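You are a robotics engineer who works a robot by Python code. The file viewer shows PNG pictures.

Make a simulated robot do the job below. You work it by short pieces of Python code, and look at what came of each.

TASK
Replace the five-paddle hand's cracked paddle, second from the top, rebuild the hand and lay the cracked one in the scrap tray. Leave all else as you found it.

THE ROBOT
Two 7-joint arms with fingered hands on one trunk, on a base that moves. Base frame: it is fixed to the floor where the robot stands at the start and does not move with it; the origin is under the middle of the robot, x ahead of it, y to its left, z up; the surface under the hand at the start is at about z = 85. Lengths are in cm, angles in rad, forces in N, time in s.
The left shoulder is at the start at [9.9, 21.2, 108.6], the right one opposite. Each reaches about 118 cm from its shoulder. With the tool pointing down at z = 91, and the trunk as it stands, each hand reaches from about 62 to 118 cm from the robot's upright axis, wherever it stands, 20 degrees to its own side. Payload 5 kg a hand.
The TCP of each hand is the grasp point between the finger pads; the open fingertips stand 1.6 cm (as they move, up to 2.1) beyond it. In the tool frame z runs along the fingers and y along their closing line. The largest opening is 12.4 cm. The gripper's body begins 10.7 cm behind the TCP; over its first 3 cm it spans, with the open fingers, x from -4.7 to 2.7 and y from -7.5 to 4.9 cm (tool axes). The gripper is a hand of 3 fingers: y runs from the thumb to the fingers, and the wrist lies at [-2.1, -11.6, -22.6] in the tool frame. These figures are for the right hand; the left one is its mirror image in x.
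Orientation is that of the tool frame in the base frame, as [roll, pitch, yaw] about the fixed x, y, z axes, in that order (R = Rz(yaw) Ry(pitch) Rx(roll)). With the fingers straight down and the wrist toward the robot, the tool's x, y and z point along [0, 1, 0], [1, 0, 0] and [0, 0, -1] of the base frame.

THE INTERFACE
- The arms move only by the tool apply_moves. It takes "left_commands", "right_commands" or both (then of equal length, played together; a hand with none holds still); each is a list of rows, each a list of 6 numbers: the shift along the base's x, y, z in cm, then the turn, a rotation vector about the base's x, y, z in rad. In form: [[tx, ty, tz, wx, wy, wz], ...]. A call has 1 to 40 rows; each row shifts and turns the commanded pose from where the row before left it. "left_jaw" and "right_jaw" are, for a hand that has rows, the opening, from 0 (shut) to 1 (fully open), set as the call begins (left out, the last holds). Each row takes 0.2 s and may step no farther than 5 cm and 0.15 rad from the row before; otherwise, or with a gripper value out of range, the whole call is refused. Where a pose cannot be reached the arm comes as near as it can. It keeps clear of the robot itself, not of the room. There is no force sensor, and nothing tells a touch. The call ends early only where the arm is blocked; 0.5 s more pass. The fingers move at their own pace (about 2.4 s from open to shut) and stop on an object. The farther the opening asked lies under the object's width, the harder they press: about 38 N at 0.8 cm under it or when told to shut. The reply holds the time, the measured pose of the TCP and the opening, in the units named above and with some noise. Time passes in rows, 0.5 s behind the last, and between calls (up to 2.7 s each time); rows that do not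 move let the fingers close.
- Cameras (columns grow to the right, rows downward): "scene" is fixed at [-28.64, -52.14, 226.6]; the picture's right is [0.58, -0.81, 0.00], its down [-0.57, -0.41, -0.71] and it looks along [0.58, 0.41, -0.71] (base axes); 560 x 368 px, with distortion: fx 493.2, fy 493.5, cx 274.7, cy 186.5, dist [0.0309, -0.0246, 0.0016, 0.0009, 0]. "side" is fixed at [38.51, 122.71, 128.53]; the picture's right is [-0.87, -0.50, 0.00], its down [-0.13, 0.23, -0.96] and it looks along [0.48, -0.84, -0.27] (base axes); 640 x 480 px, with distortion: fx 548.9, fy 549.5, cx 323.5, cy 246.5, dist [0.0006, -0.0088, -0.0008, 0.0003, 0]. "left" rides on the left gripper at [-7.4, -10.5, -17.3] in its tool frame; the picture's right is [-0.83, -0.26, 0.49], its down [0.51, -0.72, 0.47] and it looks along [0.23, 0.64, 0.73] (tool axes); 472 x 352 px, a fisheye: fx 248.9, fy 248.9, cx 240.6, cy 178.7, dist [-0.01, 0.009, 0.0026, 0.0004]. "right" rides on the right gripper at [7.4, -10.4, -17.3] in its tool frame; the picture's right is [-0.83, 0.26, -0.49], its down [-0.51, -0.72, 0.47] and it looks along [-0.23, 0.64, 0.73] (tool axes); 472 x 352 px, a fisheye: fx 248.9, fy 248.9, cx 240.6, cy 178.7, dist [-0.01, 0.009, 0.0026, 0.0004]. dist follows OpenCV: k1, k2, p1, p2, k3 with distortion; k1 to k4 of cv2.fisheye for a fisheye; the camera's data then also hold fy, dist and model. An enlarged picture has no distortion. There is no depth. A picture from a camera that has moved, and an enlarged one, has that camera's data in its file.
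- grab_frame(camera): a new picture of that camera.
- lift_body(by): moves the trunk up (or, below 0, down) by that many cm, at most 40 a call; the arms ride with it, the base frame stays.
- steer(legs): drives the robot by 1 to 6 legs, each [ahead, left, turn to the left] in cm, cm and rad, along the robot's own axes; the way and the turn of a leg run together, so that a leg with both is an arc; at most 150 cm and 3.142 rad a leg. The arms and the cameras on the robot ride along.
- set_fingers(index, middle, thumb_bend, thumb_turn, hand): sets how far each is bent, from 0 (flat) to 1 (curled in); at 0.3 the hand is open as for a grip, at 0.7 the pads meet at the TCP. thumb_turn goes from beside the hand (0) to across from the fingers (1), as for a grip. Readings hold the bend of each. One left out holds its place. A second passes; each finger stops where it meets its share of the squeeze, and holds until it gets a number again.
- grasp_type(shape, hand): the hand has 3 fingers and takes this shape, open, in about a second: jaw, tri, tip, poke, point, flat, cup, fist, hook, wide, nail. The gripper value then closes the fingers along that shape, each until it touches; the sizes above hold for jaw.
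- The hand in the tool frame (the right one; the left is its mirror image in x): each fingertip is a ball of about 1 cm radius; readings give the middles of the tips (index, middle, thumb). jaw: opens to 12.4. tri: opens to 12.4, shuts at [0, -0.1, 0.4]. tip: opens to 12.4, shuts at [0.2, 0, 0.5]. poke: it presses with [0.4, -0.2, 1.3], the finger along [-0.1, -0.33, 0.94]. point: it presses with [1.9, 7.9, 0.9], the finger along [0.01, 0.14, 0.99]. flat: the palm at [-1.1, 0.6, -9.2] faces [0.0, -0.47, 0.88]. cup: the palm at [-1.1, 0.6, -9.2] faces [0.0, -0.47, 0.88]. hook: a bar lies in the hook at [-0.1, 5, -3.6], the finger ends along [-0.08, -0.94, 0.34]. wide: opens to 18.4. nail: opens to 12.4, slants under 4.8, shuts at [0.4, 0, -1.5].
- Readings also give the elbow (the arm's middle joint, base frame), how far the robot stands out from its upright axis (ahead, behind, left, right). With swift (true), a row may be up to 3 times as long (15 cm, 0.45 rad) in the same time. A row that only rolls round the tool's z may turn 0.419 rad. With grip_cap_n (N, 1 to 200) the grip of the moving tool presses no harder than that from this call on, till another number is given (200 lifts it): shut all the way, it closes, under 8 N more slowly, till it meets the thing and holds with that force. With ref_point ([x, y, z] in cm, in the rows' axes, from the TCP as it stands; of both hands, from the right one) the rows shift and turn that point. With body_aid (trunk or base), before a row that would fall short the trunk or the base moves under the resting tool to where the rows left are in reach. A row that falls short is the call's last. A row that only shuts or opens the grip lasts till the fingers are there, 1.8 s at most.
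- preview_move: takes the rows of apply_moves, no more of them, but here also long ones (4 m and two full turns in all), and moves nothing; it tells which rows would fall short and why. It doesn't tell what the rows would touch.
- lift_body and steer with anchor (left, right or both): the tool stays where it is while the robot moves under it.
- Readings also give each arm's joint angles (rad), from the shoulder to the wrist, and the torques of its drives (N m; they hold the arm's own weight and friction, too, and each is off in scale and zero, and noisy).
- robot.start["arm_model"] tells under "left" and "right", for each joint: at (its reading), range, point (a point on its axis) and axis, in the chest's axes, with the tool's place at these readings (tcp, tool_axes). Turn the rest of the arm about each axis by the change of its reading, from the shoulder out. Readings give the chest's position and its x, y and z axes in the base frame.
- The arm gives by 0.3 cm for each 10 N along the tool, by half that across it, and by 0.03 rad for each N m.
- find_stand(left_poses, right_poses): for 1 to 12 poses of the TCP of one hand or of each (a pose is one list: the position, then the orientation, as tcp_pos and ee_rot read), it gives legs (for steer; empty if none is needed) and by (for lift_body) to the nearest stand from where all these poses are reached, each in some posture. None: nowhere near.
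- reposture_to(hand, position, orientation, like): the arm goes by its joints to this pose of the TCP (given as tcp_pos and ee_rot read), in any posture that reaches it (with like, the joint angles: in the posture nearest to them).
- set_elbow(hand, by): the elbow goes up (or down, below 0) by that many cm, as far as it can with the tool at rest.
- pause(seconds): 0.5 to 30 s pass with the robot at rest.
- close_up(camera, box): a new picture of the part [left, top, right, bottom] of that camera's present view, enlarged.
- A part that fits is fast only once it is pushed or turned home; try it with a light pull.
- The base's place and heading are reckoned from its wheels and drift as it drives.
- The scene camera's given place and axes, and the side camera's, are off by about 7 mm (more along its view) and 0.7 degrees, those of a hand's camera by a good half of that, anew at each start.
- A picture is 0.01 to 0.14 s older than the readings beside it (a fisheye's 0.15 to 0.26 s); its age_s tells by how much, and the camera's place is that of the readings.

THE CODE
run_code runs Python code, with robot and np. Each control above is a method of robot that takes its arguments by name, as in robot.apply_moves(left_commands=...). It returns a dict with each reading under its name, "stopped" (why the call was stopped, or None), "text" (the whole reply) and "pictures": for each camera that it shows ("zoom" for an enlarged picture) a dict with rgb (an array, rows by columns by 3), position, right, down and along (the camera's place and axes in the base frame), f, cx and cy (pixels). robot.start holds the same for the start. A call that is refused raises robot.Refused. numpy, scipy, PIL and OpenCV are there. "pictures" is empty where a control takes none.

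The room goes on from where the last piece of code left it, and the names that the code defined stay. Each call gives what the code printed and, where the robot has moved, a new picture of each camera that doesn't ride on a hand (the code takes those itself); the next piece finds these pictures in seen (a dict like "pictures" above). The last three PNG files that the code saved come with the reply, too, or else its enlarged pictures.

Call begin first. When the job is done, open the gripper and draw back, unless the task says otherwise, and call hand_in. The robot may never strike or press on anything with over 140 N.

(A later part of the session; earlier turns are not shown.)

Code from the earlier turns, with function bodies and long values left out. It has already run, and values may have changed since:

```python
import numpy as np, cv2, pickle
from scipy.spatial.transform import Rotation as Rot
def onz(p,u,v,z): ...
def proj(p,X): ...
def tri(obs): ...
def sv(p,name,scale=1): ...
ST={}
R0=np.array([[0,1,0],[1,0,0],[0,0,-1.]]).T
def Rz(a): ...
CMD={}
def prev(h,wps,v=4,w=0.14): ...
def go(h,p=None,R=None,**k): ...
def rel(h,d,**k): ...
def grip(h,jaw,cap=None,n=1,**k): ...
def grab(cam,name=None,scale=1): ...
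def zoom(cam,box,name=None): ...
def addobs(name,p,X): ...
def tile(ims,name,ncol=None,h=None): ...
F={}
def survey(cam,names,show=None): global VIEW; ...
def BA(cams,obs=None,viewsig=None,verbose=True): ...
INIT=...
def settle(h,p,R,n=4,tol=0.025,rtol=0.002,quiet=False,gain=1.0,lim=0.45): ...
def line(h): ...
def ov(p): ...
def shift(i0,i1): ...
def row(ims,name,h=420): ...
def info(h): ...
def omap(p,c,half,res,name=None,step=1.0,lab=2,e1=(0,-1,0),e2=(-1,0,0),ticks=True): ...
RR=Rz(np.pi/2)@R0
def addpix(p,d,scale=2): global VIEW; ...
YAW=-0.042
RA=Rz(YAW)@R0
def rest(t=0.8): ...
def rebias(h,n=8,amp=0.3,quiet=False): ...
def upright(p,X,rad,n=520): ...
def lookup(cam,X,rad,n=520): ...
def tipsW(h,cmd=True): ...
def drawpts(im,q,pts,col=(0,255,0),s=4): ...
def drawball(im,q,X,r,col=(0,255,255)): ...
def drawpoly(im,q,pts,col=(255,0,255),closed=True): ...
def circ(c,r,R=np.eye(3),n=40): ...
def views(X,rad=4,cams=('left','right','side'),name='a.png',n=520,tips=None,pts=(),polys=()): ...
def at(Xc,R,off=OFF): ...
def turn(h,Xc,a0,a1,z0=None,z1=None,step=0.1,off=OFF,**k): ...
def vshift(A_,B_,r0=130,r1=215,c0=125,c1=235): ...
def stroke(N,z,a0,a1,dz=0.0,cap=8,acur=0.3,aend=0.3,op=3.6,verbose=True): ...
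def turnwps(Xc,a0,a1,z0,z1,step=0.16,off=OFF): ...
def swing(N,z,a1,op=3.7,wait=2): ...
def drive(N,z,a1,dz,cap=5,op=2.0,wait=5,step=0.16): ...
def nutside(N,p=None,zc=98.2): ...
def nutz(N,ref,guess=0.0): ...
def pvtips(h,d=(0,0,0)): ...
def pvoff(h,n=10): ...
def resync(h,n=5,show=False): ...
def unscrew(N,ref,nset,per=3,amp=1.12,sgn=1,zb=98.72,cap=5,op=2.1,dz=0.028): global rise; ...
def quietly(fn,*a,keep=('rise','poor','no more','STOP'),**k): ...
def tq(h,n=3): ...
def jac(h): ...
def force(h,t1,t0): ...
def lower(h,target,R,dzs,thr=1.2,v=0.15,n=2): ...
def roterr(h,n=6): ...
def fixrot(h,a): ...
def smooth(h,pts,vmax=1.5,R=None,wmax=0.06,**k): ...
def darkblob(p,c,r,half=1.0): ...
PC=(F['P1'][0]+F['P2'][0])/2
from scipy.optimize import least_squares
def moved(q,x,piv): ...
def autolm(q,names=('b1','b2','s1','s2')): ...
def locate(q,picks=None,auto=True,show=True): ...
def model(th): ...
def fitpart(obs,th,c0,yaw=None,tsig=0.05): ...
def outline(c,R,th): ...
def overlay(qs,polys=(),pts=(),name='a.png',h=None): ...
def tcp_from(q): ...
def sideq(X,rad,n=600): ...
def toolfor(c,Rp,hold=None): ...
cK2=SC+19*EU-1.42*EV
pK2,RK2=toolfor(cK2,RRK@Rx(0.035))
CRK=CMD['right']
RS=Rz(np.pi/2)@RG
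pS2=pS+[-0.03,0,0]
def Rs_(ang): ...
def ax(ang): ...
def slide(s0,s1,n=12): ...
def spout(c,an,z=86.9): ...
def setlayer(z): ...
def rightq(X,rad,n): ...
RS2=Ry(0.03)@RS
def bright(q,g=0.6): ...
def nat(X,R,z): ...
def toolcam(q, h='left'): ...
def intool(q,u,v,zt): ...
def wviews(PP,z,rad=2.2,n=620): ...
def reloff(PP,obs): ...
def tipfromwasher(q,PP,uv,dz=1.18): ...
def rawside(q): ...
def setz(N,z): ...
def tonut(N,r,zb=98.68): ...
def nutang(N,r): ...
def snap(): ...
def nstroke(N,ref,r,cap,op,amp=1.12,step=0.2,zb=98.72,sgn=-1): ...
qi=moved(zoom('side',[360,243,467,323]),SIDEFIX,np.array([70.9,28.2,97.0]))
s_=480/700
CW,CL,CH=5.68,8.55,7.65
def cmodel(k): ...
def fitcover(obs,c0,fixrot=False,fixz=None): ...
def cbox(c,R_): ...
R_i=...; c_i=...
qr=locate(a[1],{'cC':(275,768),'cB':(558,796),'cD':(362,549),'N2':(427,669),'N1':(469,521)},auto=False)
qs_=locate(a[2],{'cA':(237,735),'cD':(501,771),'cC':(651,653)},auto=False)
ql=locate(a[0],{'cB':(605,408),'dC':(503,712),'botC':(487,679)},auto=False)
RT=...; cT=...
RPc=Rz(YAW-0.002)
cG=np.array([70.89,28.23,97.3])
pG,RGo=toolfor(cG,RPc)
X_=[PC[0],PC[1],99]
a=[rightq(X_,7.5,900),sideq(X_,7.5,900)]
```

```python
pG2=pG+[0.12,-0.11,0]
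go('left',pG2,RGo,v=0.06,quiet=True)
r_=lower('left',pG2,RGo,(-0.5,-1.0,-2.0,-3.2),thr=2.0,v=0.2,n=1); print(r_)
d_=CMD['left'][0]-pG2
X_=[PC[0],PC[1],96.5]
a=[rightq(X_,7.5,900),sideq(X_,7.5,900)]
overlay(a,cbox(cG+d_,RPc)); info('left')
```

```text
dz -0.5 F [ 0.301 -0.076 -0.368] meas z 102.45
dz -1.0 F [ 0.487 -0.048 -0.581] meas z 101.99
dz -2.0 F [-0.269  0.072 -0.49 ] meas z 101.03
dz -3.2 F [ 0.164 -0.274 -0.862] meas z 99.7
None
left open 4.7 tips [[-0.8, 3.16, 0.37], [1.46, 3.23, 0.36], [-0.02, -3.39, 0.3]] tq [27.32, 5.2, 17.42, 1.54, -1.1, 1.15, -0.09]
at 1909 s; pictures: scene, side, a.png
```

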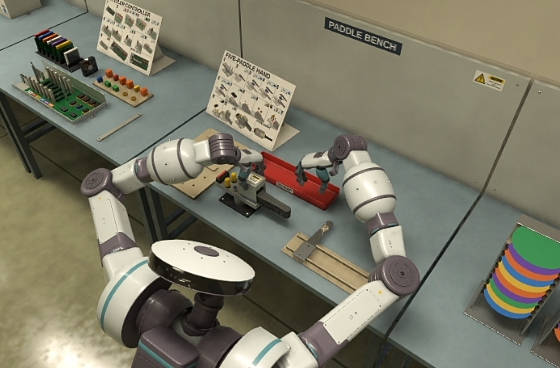

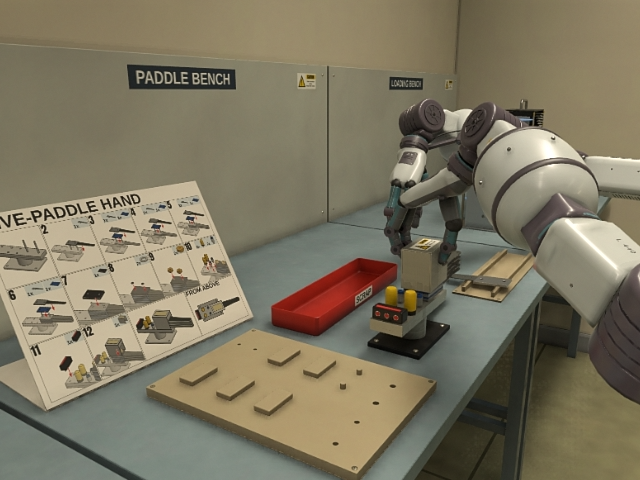

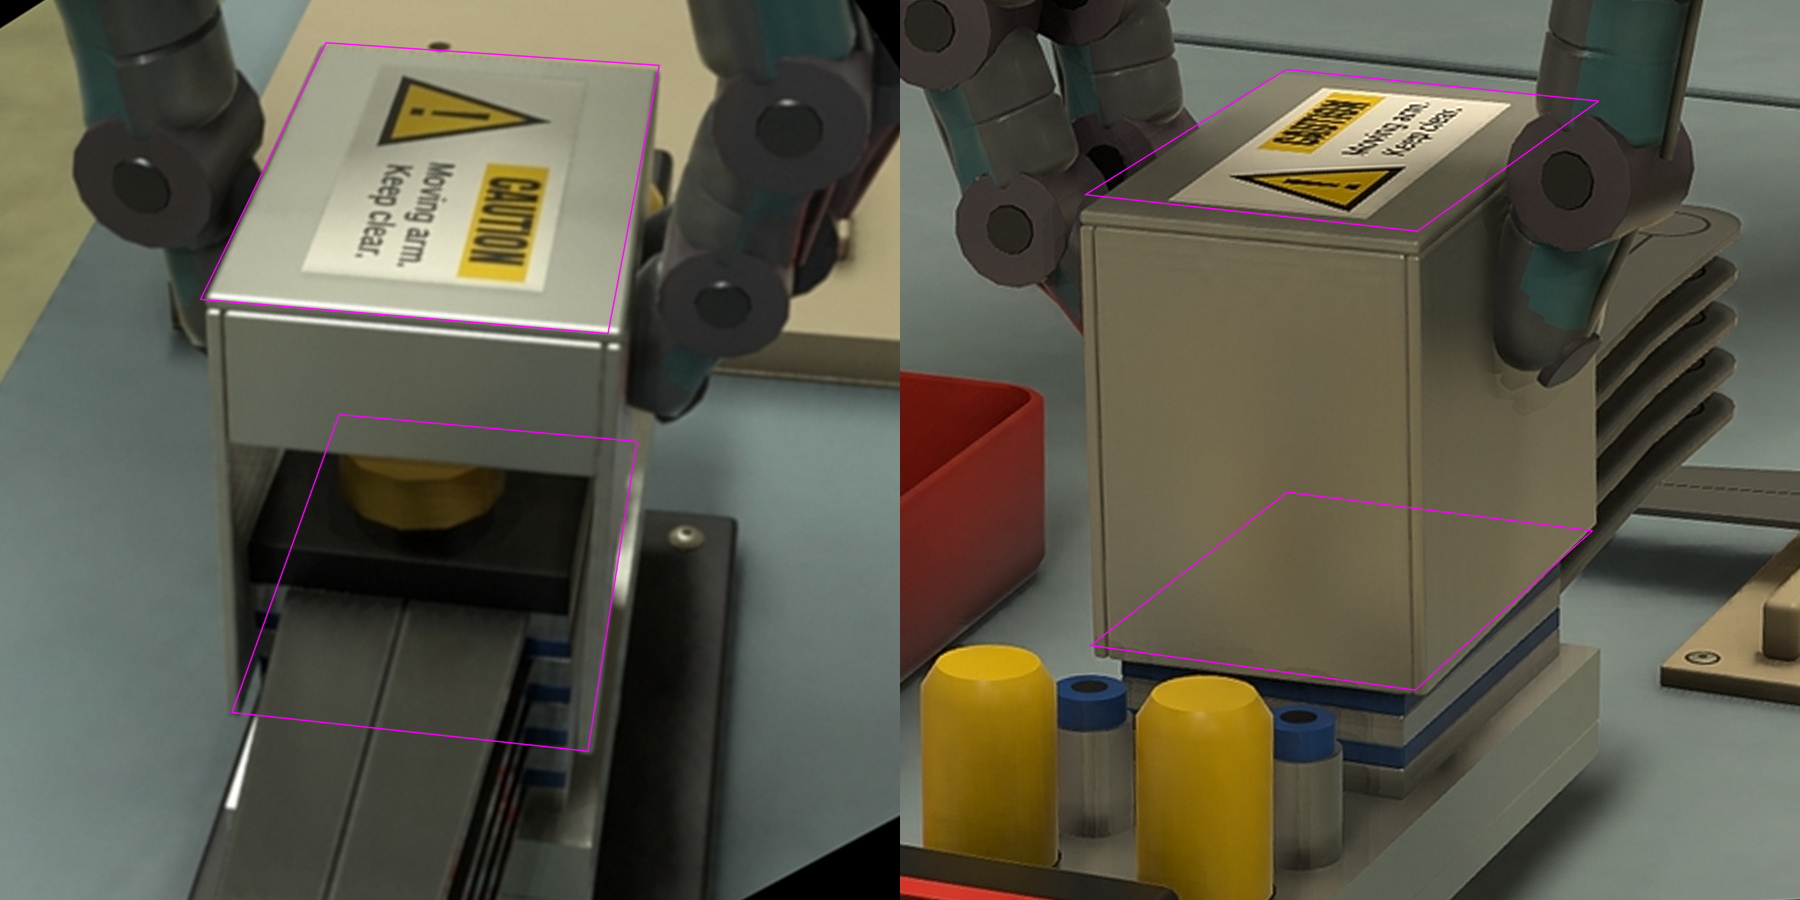

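```python
r_=lower('left',pG2,RGo,(-4.2,-4.9,-5.15,-5.35,-5.5),thr=3.0,v=0.2,n=1); print(r_)
X_=[PC[0],PC[1],95.8]
a=[rightq(X_,7.5,900),sideq(X_,7.5,900)]
overlay(a,cbox(c_i,R_i)); info('left')
```

```text
dz -4.2 F [ 0.607 -0.249  0.123] meas z 98.69
dz -4.9 F [ 1.659 -0.109  4.082] meas z 98.16
-4.9
left open 4.42 tips [[-0.92, 2.96, 0.5], [1.62, 3.1, 0.5], [0.0, -3.56, 0.32]] tq [24.61, 5.02, 15.12, 2.14, -0.51, 0.6, -0.15]
at 1914 s; pictures: scene, side, a.png
```

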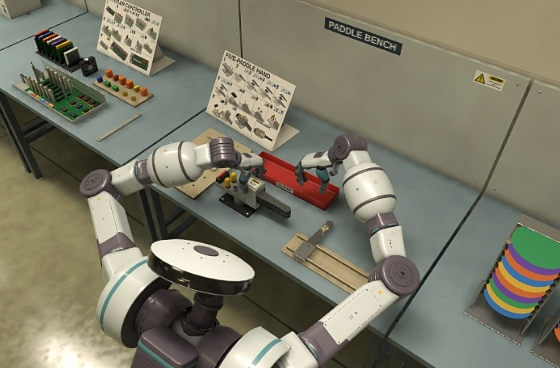

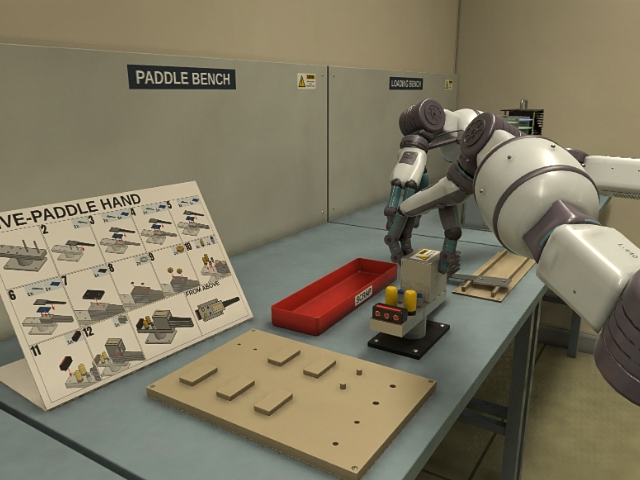

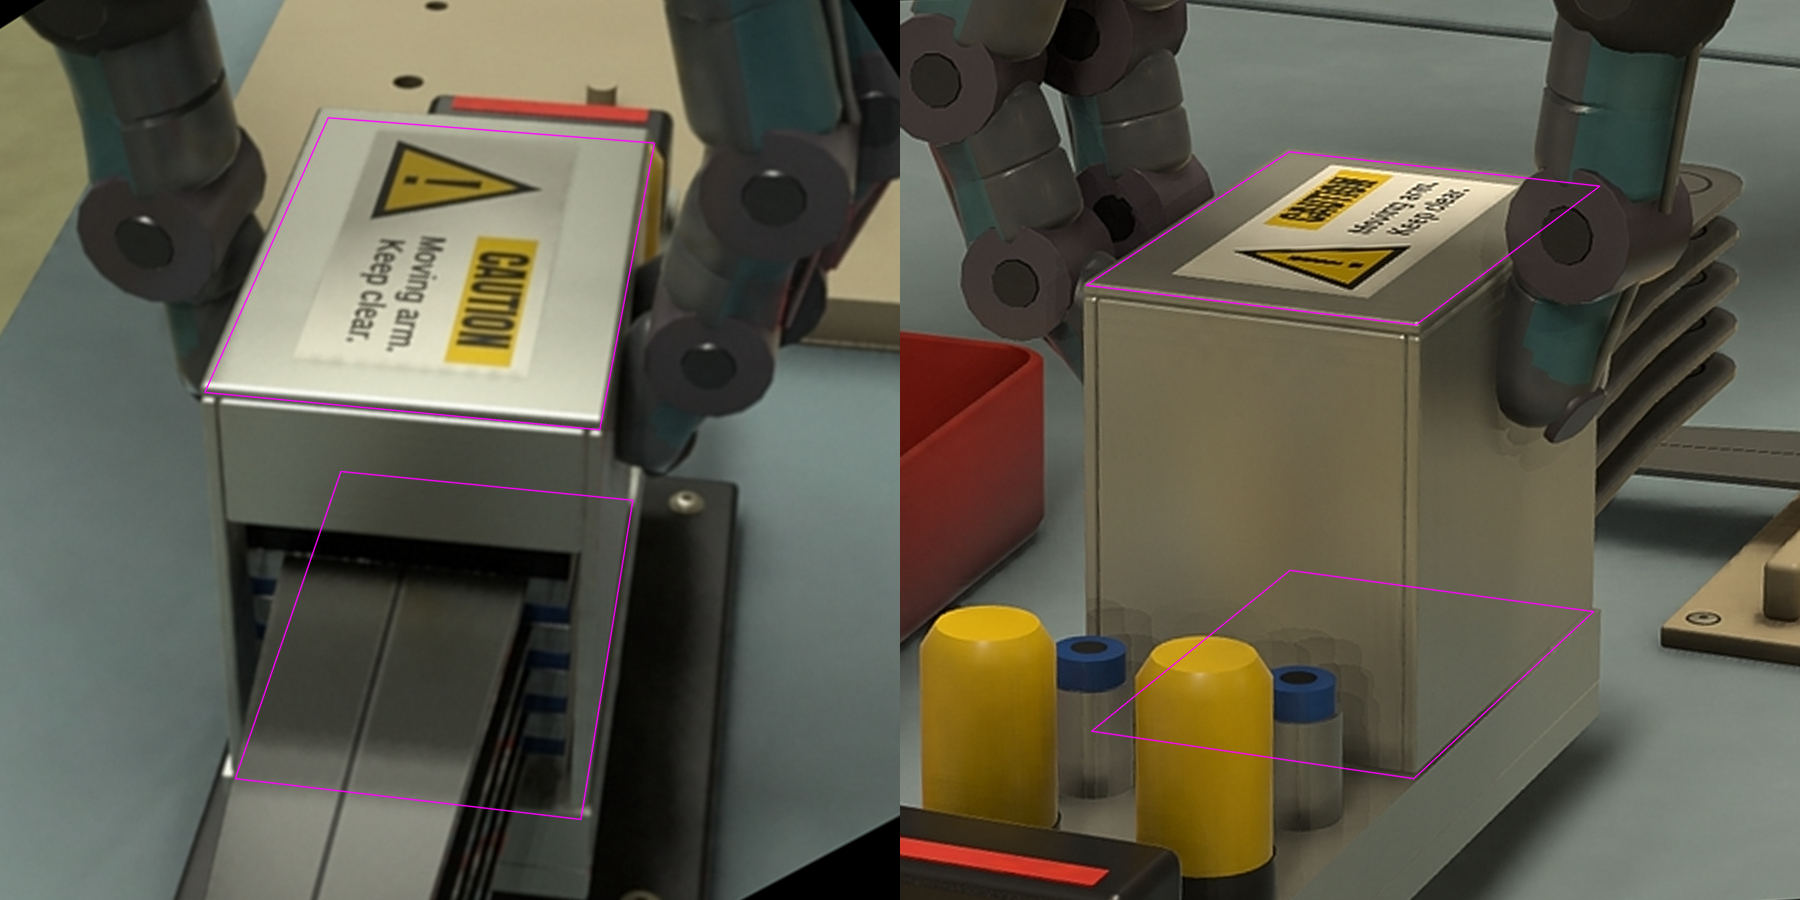

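```python
p_=CMD['left'][0].copy()
r_=lower('left',p_,RGo,(-0.15,-0.3,-0.45),thr=6.0,v=0.1,n=1); print(r_)
go('left',p_+[0,0,0.05],RGo,v=0.2,quiet=True)
grip('left',8.5/12.4,cap=20,n=6,quiet=True)
rel('left',[0,0,8],v=1.0,quiet=True)
smooth('left',[[80,58,113]],vmax=3,R=RA,quiet=True); rest(0.6)
now=zoom('side',[360,243,467,323])
g=lambda im:cv2.cvtColor(im,cv2.COLOR_RGB2GRAY).astype(np.float32)
A0,A1=g(INIT['side']['rgb']),g(now['rgb'])
def pshift(box):
    x0,y0,x1,y1=box; m=cv2.matchTemplate(A1[y0-8:y1+8,x0-8:x1+8],A0[y0:y1,x0:x1],cv2.TM_CCOEFF_NORMED); _,s,_,(x,y)=cv2.minMaxLoc(m)
    f=lambda a,b,c:0.5*(a-c)/(a-2*b+c)
    return round(x-8+f(*m[y,x-1:x+2]),2),round(y-8+f(*m[y-1:y+2,x]),2),round(s,2)
print('label',pshift((290,30,490,110)),'corner',pshift((395,105,445,150)),'foot',pshift((390,335,440,375)),'connector',pshift((70,355,290,460)))
row([INIT['side'],now],'a.png',h=700)
```

```text
dz -0.15 F [ 0.61  -0.274  2.978] meas z 98.13
dz -0.3 F [ 1.567 -0.549  4.996] meas z 98.11
dz -0.45 F [ 0.77  -0.637  5.715] meas z 98.04
None
label (np.float32(-0.03), np.float32(0.01), 0.97) corner (np.float32(0.78), np.float32(-0.18), 0.9) foot (np.float32(0.95), np.float32(-0.84), 0.97) connector (np.float32(-0.03), np.float32(-0.05), 0.96)
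at 1929 s; pictures: scene, side, a.png
```

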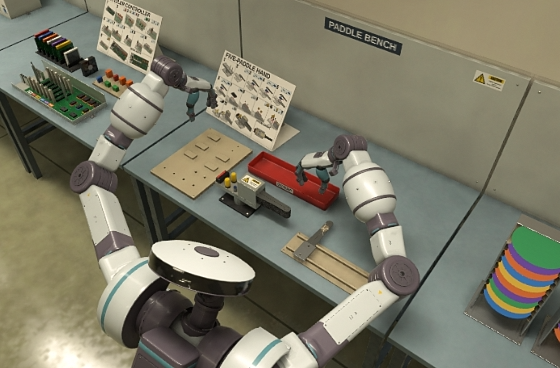

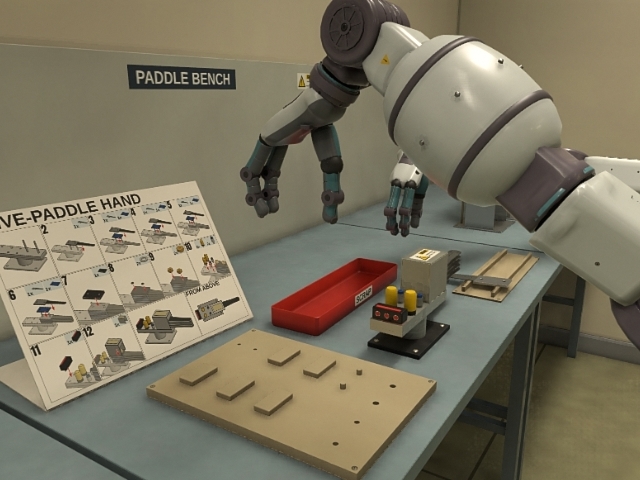

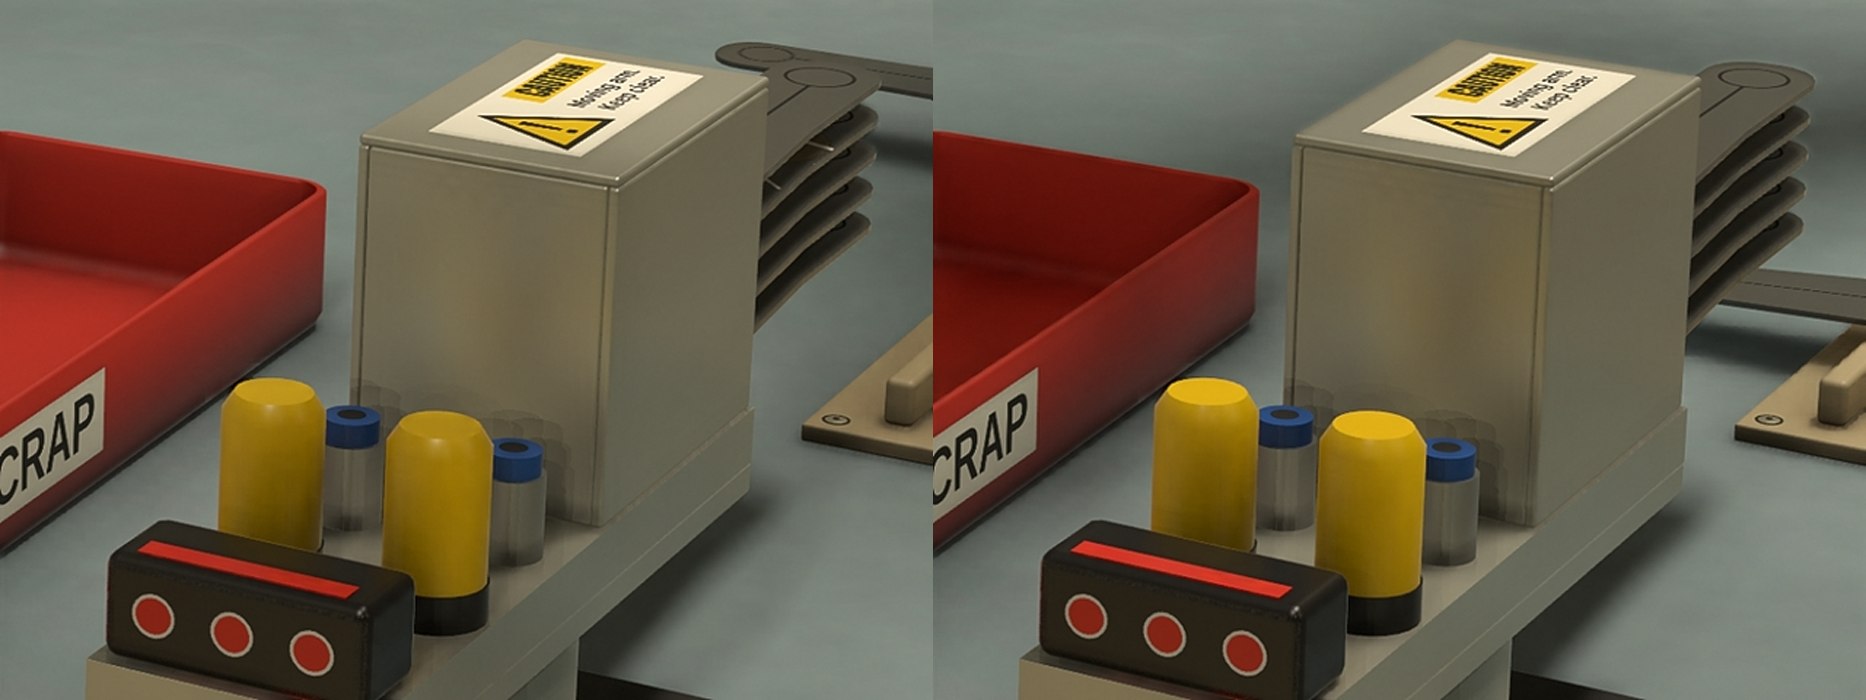

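```python
print(RS,RS2,CRK,cK2,RK2,pS2,CMD['right'])
print(prev('right',[(np.array([88,20,110]),RR)]))
go('right',[84,12,112],RR,v=3,quiet=True); rest(0.6)
TR1=grab('right'); TRs=zoom('side',[260,245,410,345]); TRl=grab('left')
sv(omap(TR1,[88,24,88.5],(28,16),0.04,lab=4),'a.png')
row([TR1,TRs,TRl],'b.png',h=480)
```

```text
[[-0.999  0.042  0.   ]
 [ 0.042  0.999  0.015]
 [ 0.001  0.015 -1.   ]] [[-0.999  0.042 -0.03 ]
 [ 0.042  0.999  0.015]
 [ 0.031  0.014 -0.999]] (array([65.937,  0.263, 87.192]), array([[-1.   ,  0.021,  0.015],
       [ 0.021,  1.   ,  0.004],
       [-0.015,  0.005, -1.   ]])) [64.299  0.128 87.2  ] [[-1.     0.021  0.015]
 [ 0.021  1.     0.004]
 [-0.015  0.005 -1.   ]] [ 65.19  -18.898  87.18 ] (array([ 82.,   9., 100.]), array([[-1.,  0.,  0.],
       [ 0.,  1.,  0.],
       [ 0.,  0., -1.]]))
every row is in reach
right fingertips at the last pose, as now bent (base frame): [[87.2, 23.9, 109.4], [89.6, 23.9, 109.4], [88.0, 15.9, 109.5]]
at 1931 s; pictures: scene, side, a.png, b.png
```

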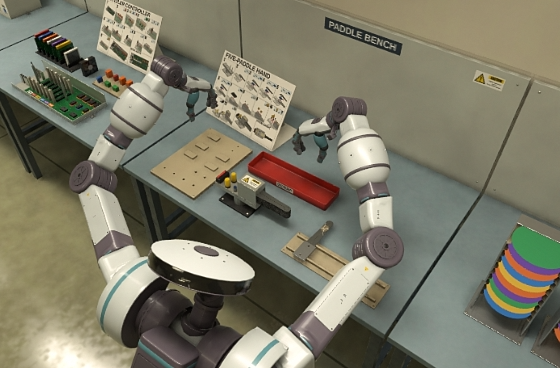

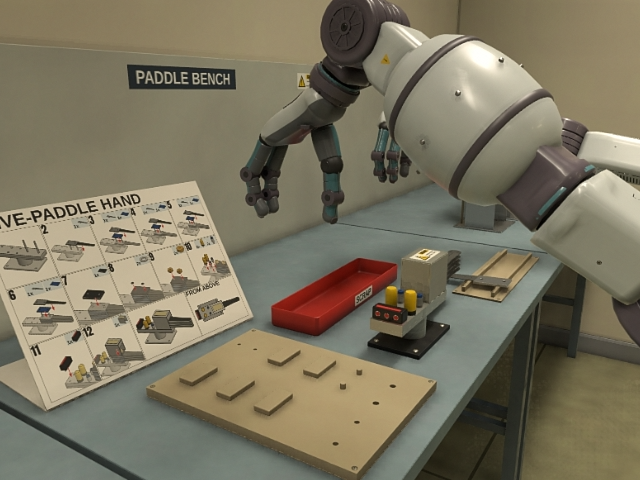

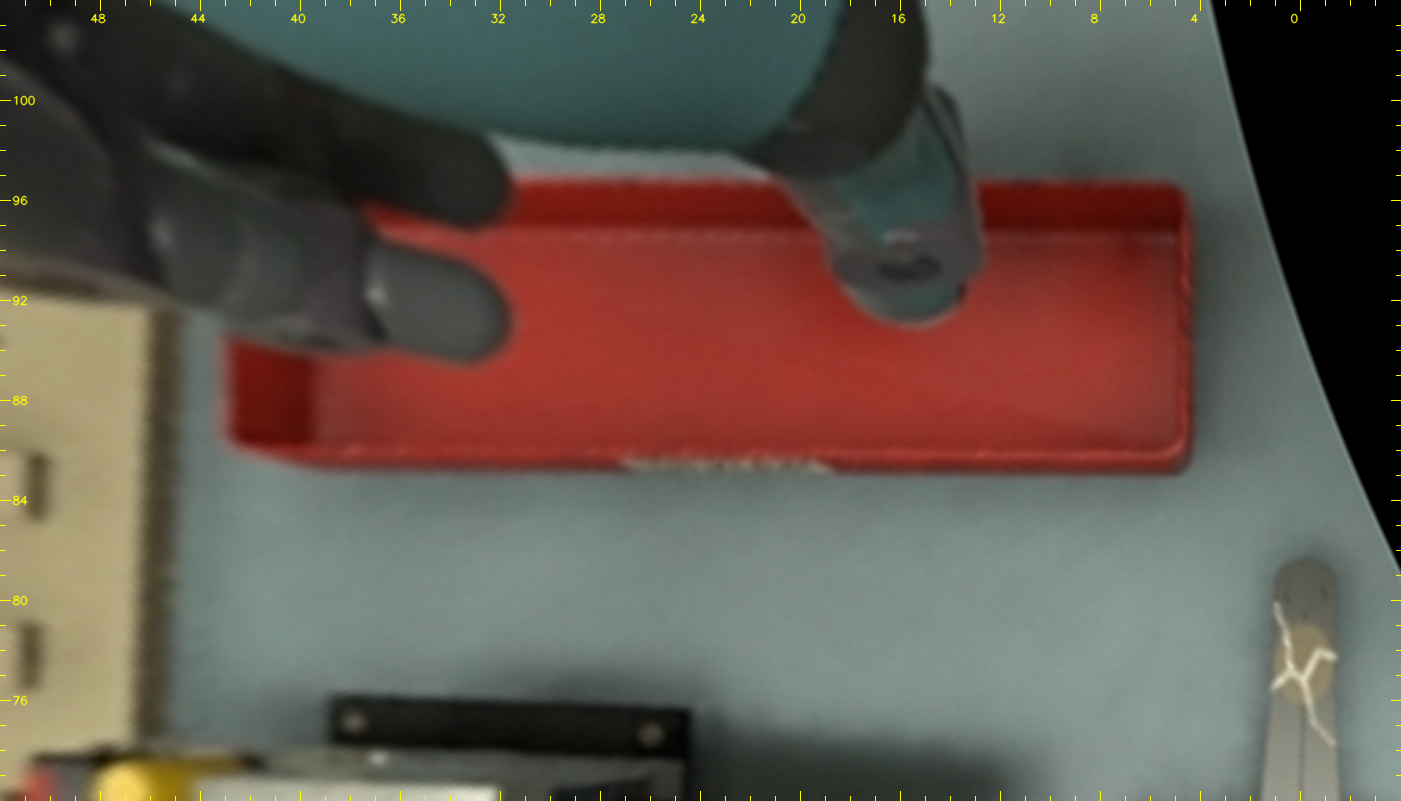

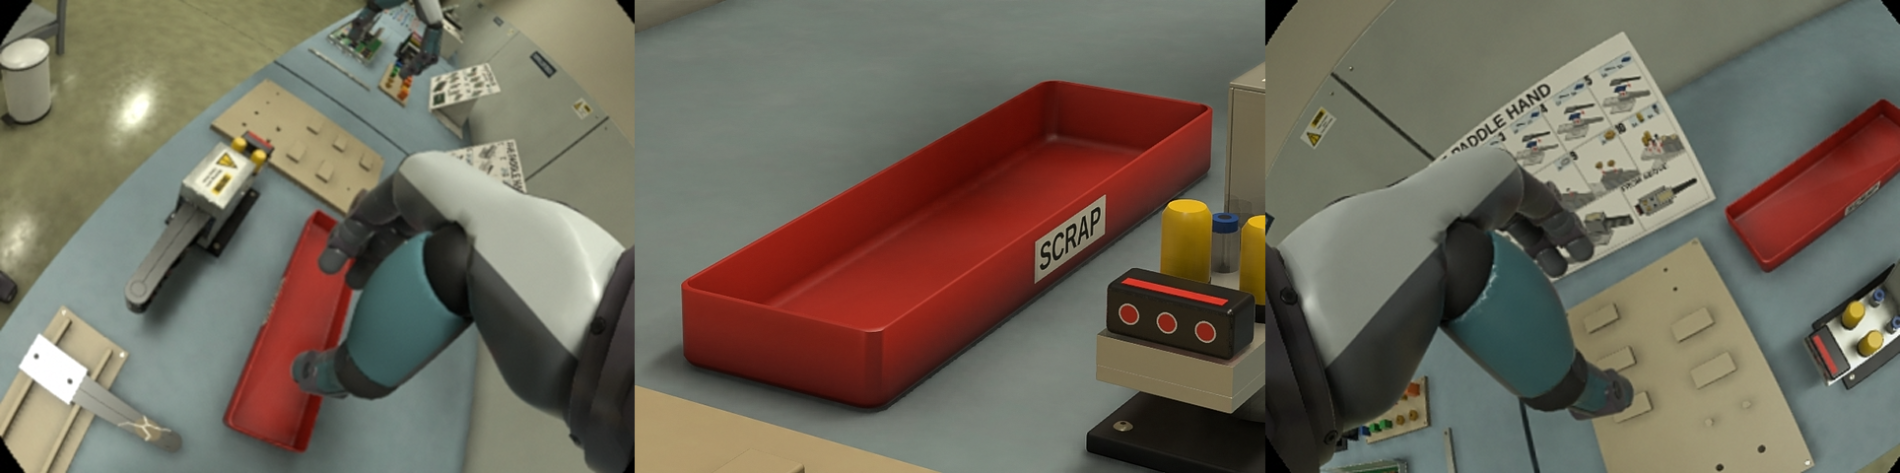

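```python
def fitrim():
    # rim edges seen by both cameras: compare overhead maps at trial heights
    ims=[]
    for z in (88.5,89.0):
        ims.append(np.vstack([omap(TR1,[91,24,z],(22,7.5),0.05,lab=4),omap(TRs,[91,24,z],(22,7.5),0.05,lab=4)]))
    sv(np.hstack(ims),'a.png')
fitrim()
print(prev('right',[(np.array([91,26,100]),R0),(np.array([91,26,87.5]),R0)]))
smooth('right',[[70,2,106],[65.95,0.26,95]],vmax=3,R=RS2,jaw=5.9/12.4,quiet=True); rest(0.6); resync('right',show=True)
KQ=lookup('right',[66,0.1,87.2],7,800); KS=sideq([66,0.1,87.2],7,800)
row([KQ,KS],'b.png',h=800)
```

```text
every row is in reach
right fingertips at the last pose, as now bent (base frame): [[94.8, 26.8, 86.9], [94.8, 24.4, 86.9], [86.8, 26.0, 87.0]]
resync right [-0.012 -0.04  -0.115]
at 1935 s; pictures: scene, side, a.png, b.png
```

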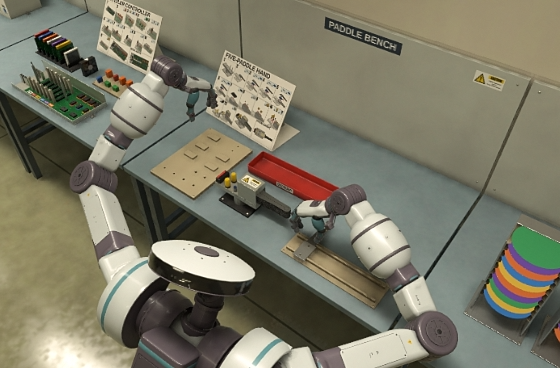

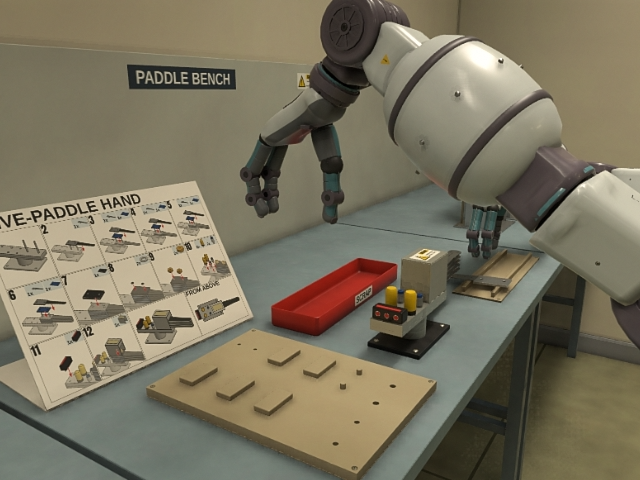

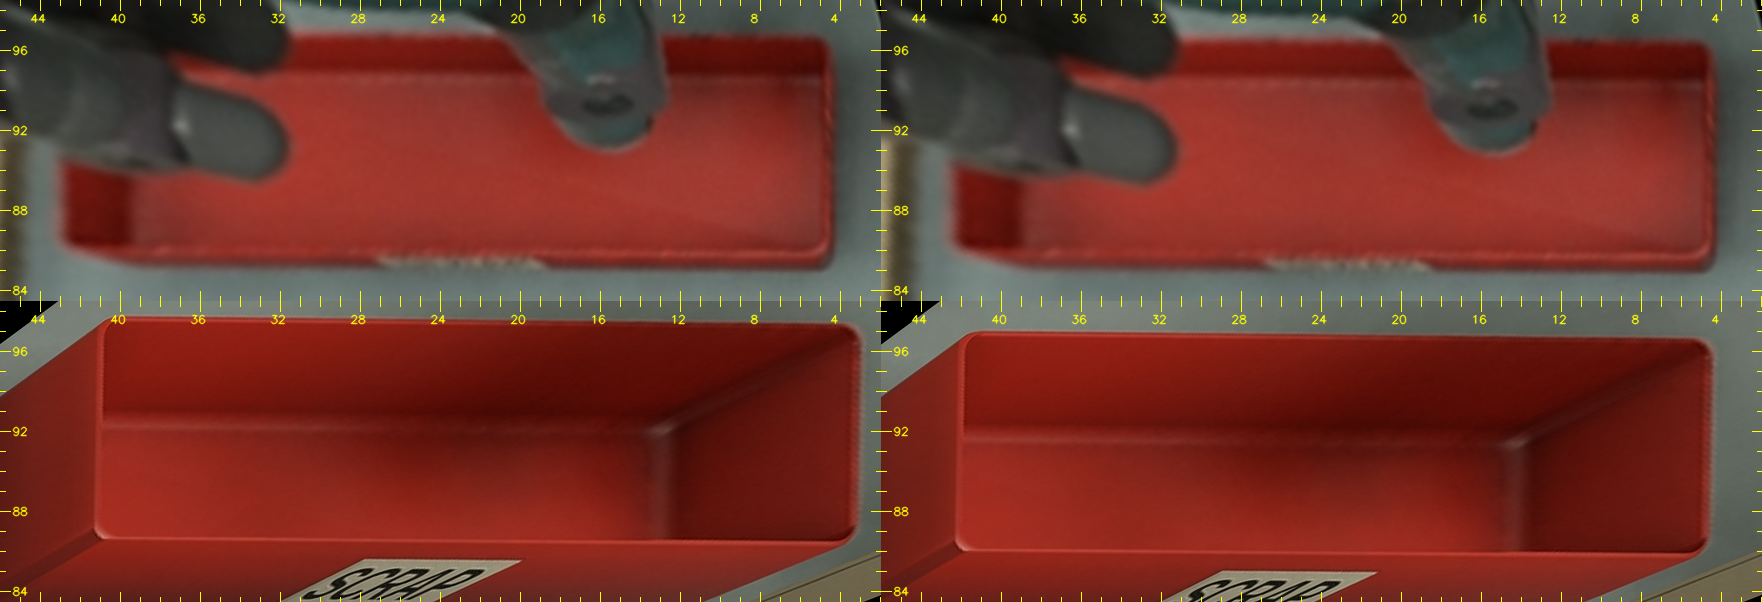

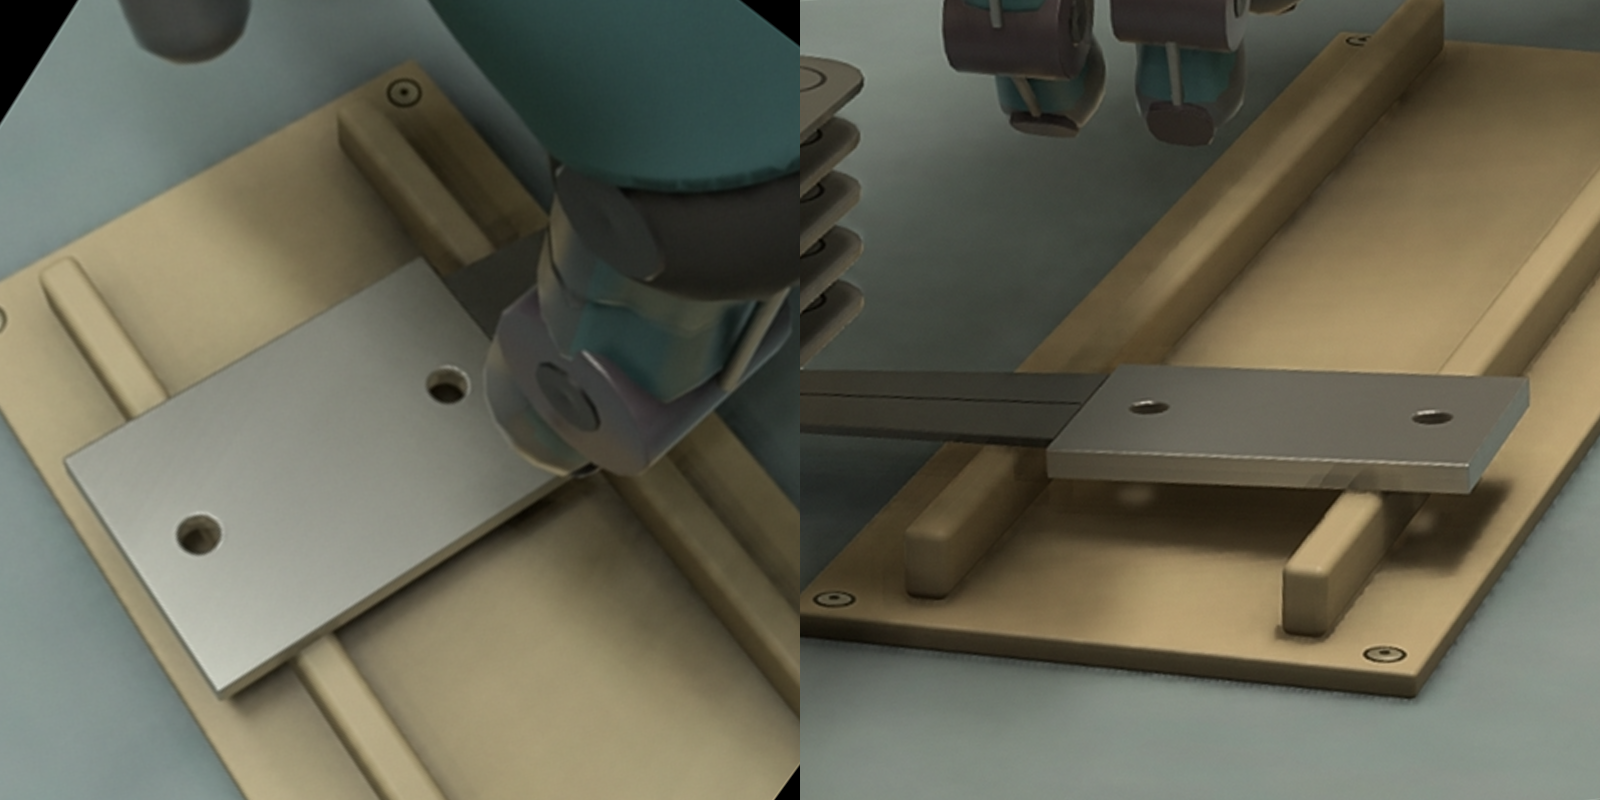

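```python
h1=onz(KQ,198,534,87.2); h2=onz(KQ,447,385,87.2); print(h1,h2,tri([(KQ,198,534),(KS,633,416)]),tri([(KQ,447,385),(KS,349,406)]))
cK3=(h1+h2)/2; e=(h2-h1)/np.linalg.norm(h2-h1); ang=np.arctan2(e[1],e[0]); print(cK3,ang)
RK3=Rz(ang+0.042)@RS2; pK3=cK3+1.66*e; pK3[2]=87.2; print(pK3)
go('right',pK3+[0,0,2.5],RK3,v=1.2,quiet=True); rest(0.5); resync('right',show=True)
r_=lower('right',pK3,RK3,(0.5,0.2,0.0),thr=1.5,v=0.4,n=1); info('right')
row([lookup('right',[65.5,0.1,87.2],6,800),sideq([65.5,0.1,87.2],6,800)],'a.png',h=800)
```

```text
[61.772  0.085 87.2  ] [66.841 -0.169 87.2  ] (array([61.721,  0.054, 87.254]), array([0.04, 0.04])) (array([66.841, -0.11 , 87.017]), array([0.06, 0.06]))
[64.306 -0.042 87.2  ] -0.0500149930077534
[65.964 -0.125 87.2  ]
resync right [ 0.023 -0.006 -0.015]
dz 0.5 F [ 0.911 -0.445  0.538] meas z 87.63
dz 0.2 F [-0.04   1.256 -1.681] meas z 87.37
dz 0.0 F [ 0.405  1.753 -2.322] meas z 87.17
right open 5.9 tips [[0.76, 3.89, 0.49], [-1.64, 3.92, 0.52], [0.01, -4.03, 0.39]] tq [53.29, 3.22, 27.14, 1.61, 0.67, 1.01, 0.04]
at 1941 s; pictures: scene, side, a.png
```

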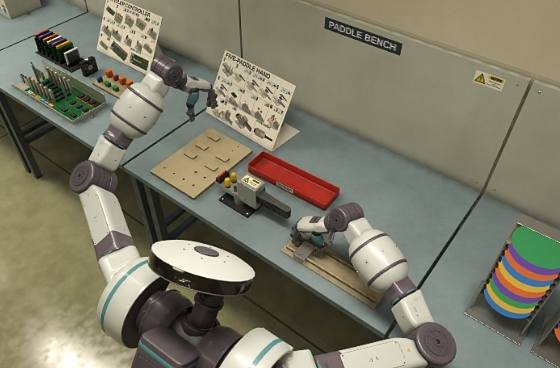

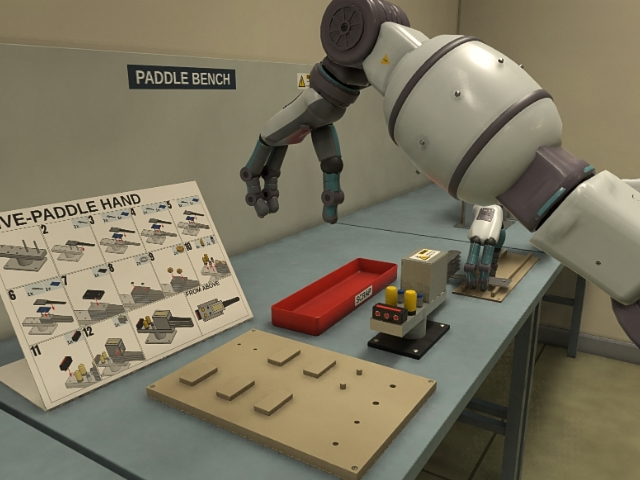

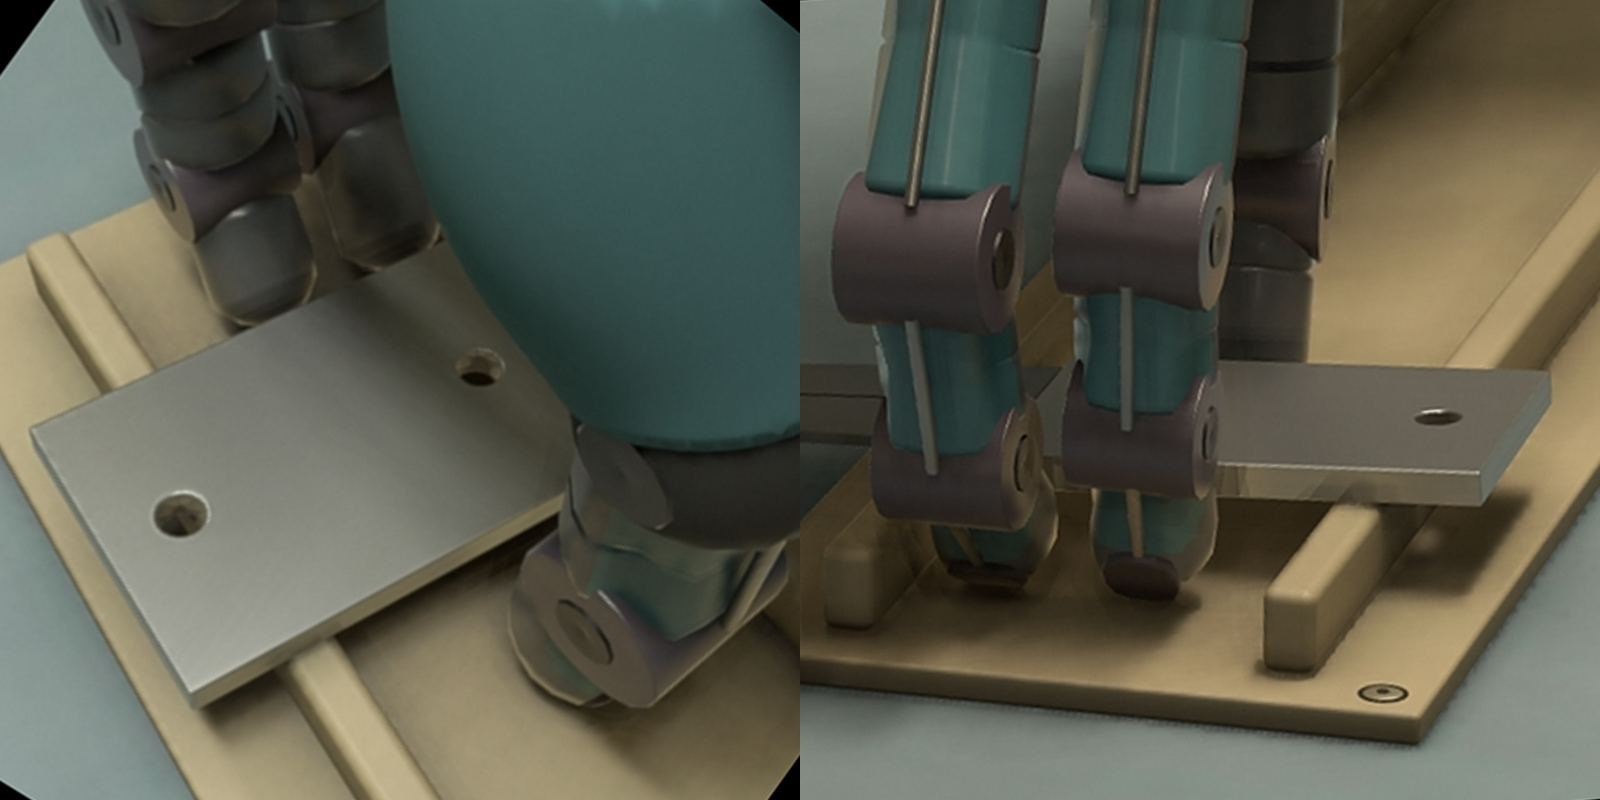

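```python
grip('right',0.0,cap=12,n=6,quiet=True); rest(0.5); info('right')
smooth('right',[pK3+[0,0,3]],vmax=0.6,quiet=True); rest(0.5); info('right')
row([lookup('right',[66.5,0.1,90.2],7,800),sideq([71,0.1,90],13,800)],'a.png',h=800)
```

```text
right open 4.45 tips [[0.87, 3.16, 0.43], [-1.63, 3.11, 0.51], [-0.03, -3.36, 0.32]] tq [51.81, 3.07, 26.79, 2.42, 0.61, 1.16, 0.15]
right open 4.42 tips [[0.87, 3.16, 0.43], [-1.63, 3.11, 0.51], [0.09, -3.46, 0.28]] tq [53.11, 2.56, 26.86, 0.59, 0.77, 1.18, 0.19]
at 1946 s; pictures: scene, side, a.png
```

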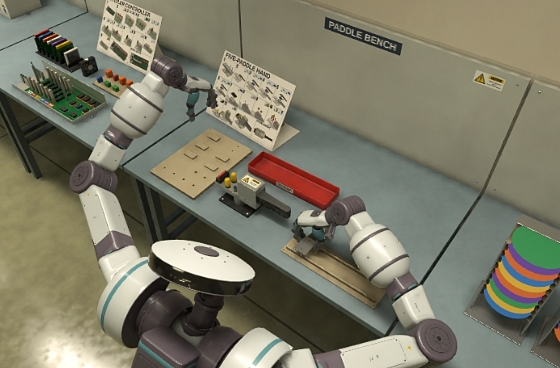

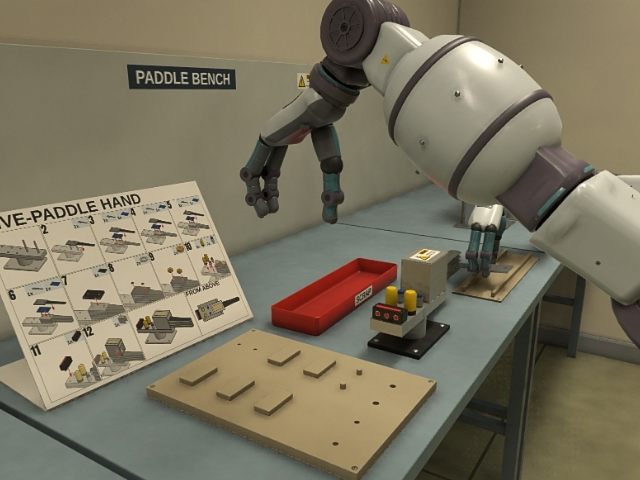

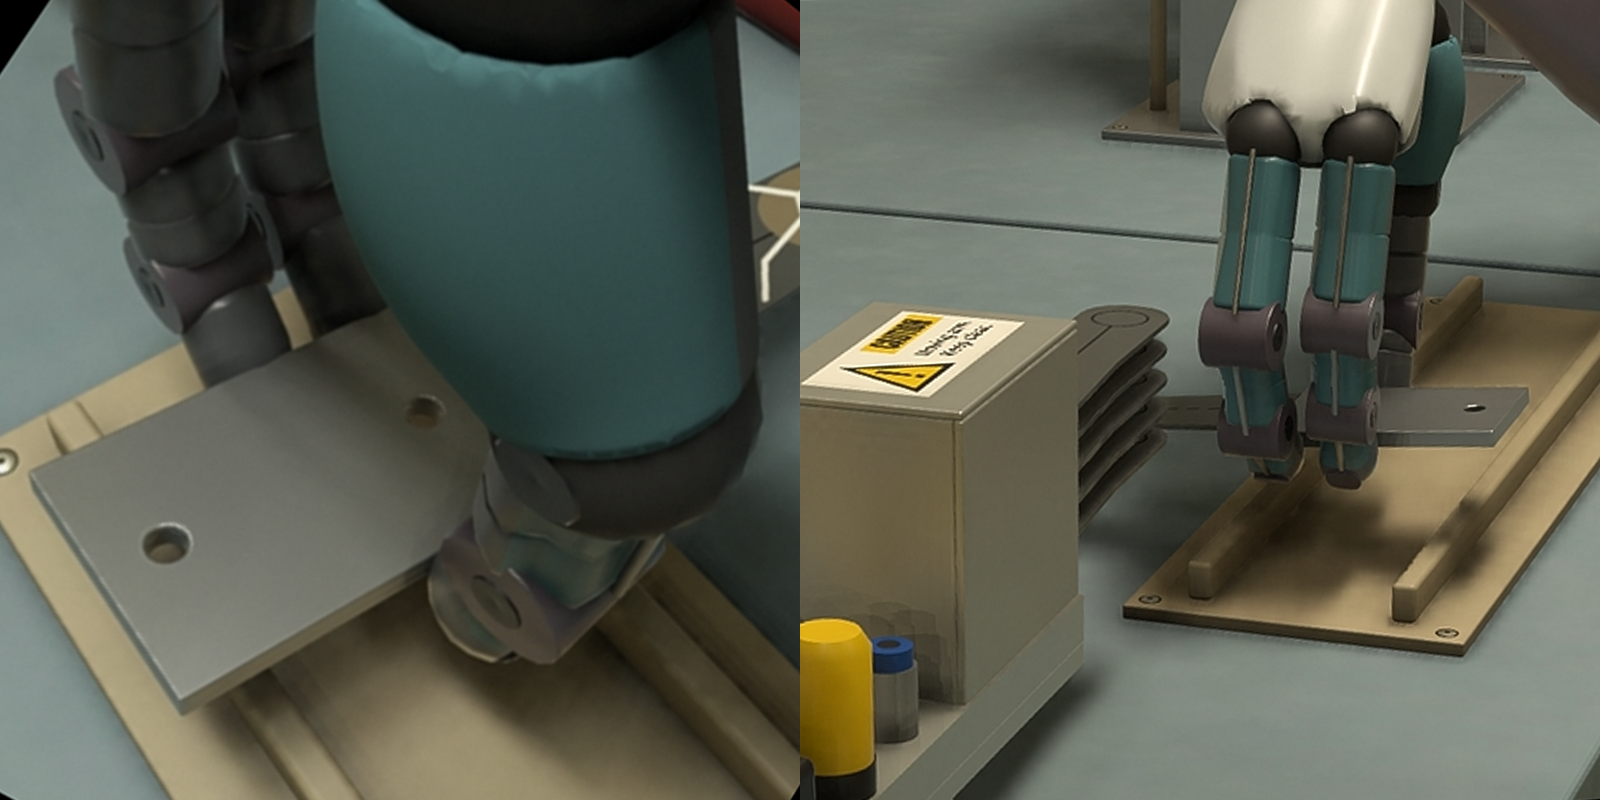

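```python
RTy=Rz(-np.pi/2-ang)@RK3
pTy=np.array([91.3,26.0,93.0])
print(prev('right',[(np.array([78,0,93.0]),Rz(-0.4)@RK3),(np.array([91.3,8,93.0]),RTy),(pTy,RTy),(pTy-[0,0,5.5],RTy)]))
smooth('right',[[66,0,93.0],[91.3,6,93.0],pTy],vmax=2.2,R=[RK3,RTy,RTy],wmax=0.09,quiet=True); rest(0.5); resync('right',show=True); info('right'); print(ST['right_elbow'])
TQ=grab('right')
row([TQ,sideq([91.3,22,89],13,800),lookup('left',[91.3,24,89],13,800)],'a.png',h=620)
```

```text
every row is in reach
right fingertips at the last pose, as now bent (base frame): [[94.5, 26.9, 87.0], [94.5, 24.4, 87.0], [88.0, 26.1, 87.1]]
resync right [ 0.064  0.048 -0.04 ]
right open 4.42 tips [[0.87, 3.16, 0.43], [-1.43, 3.02, 0.49], [0.02, -3.51, 0.32]] tq [67.4, 1.01, 21.9, -0.58, -0.68, 0.74, 0.18]
[57.74, -14.99, 110.96]
at 1956 s; pictures: scene, side, a.png
```

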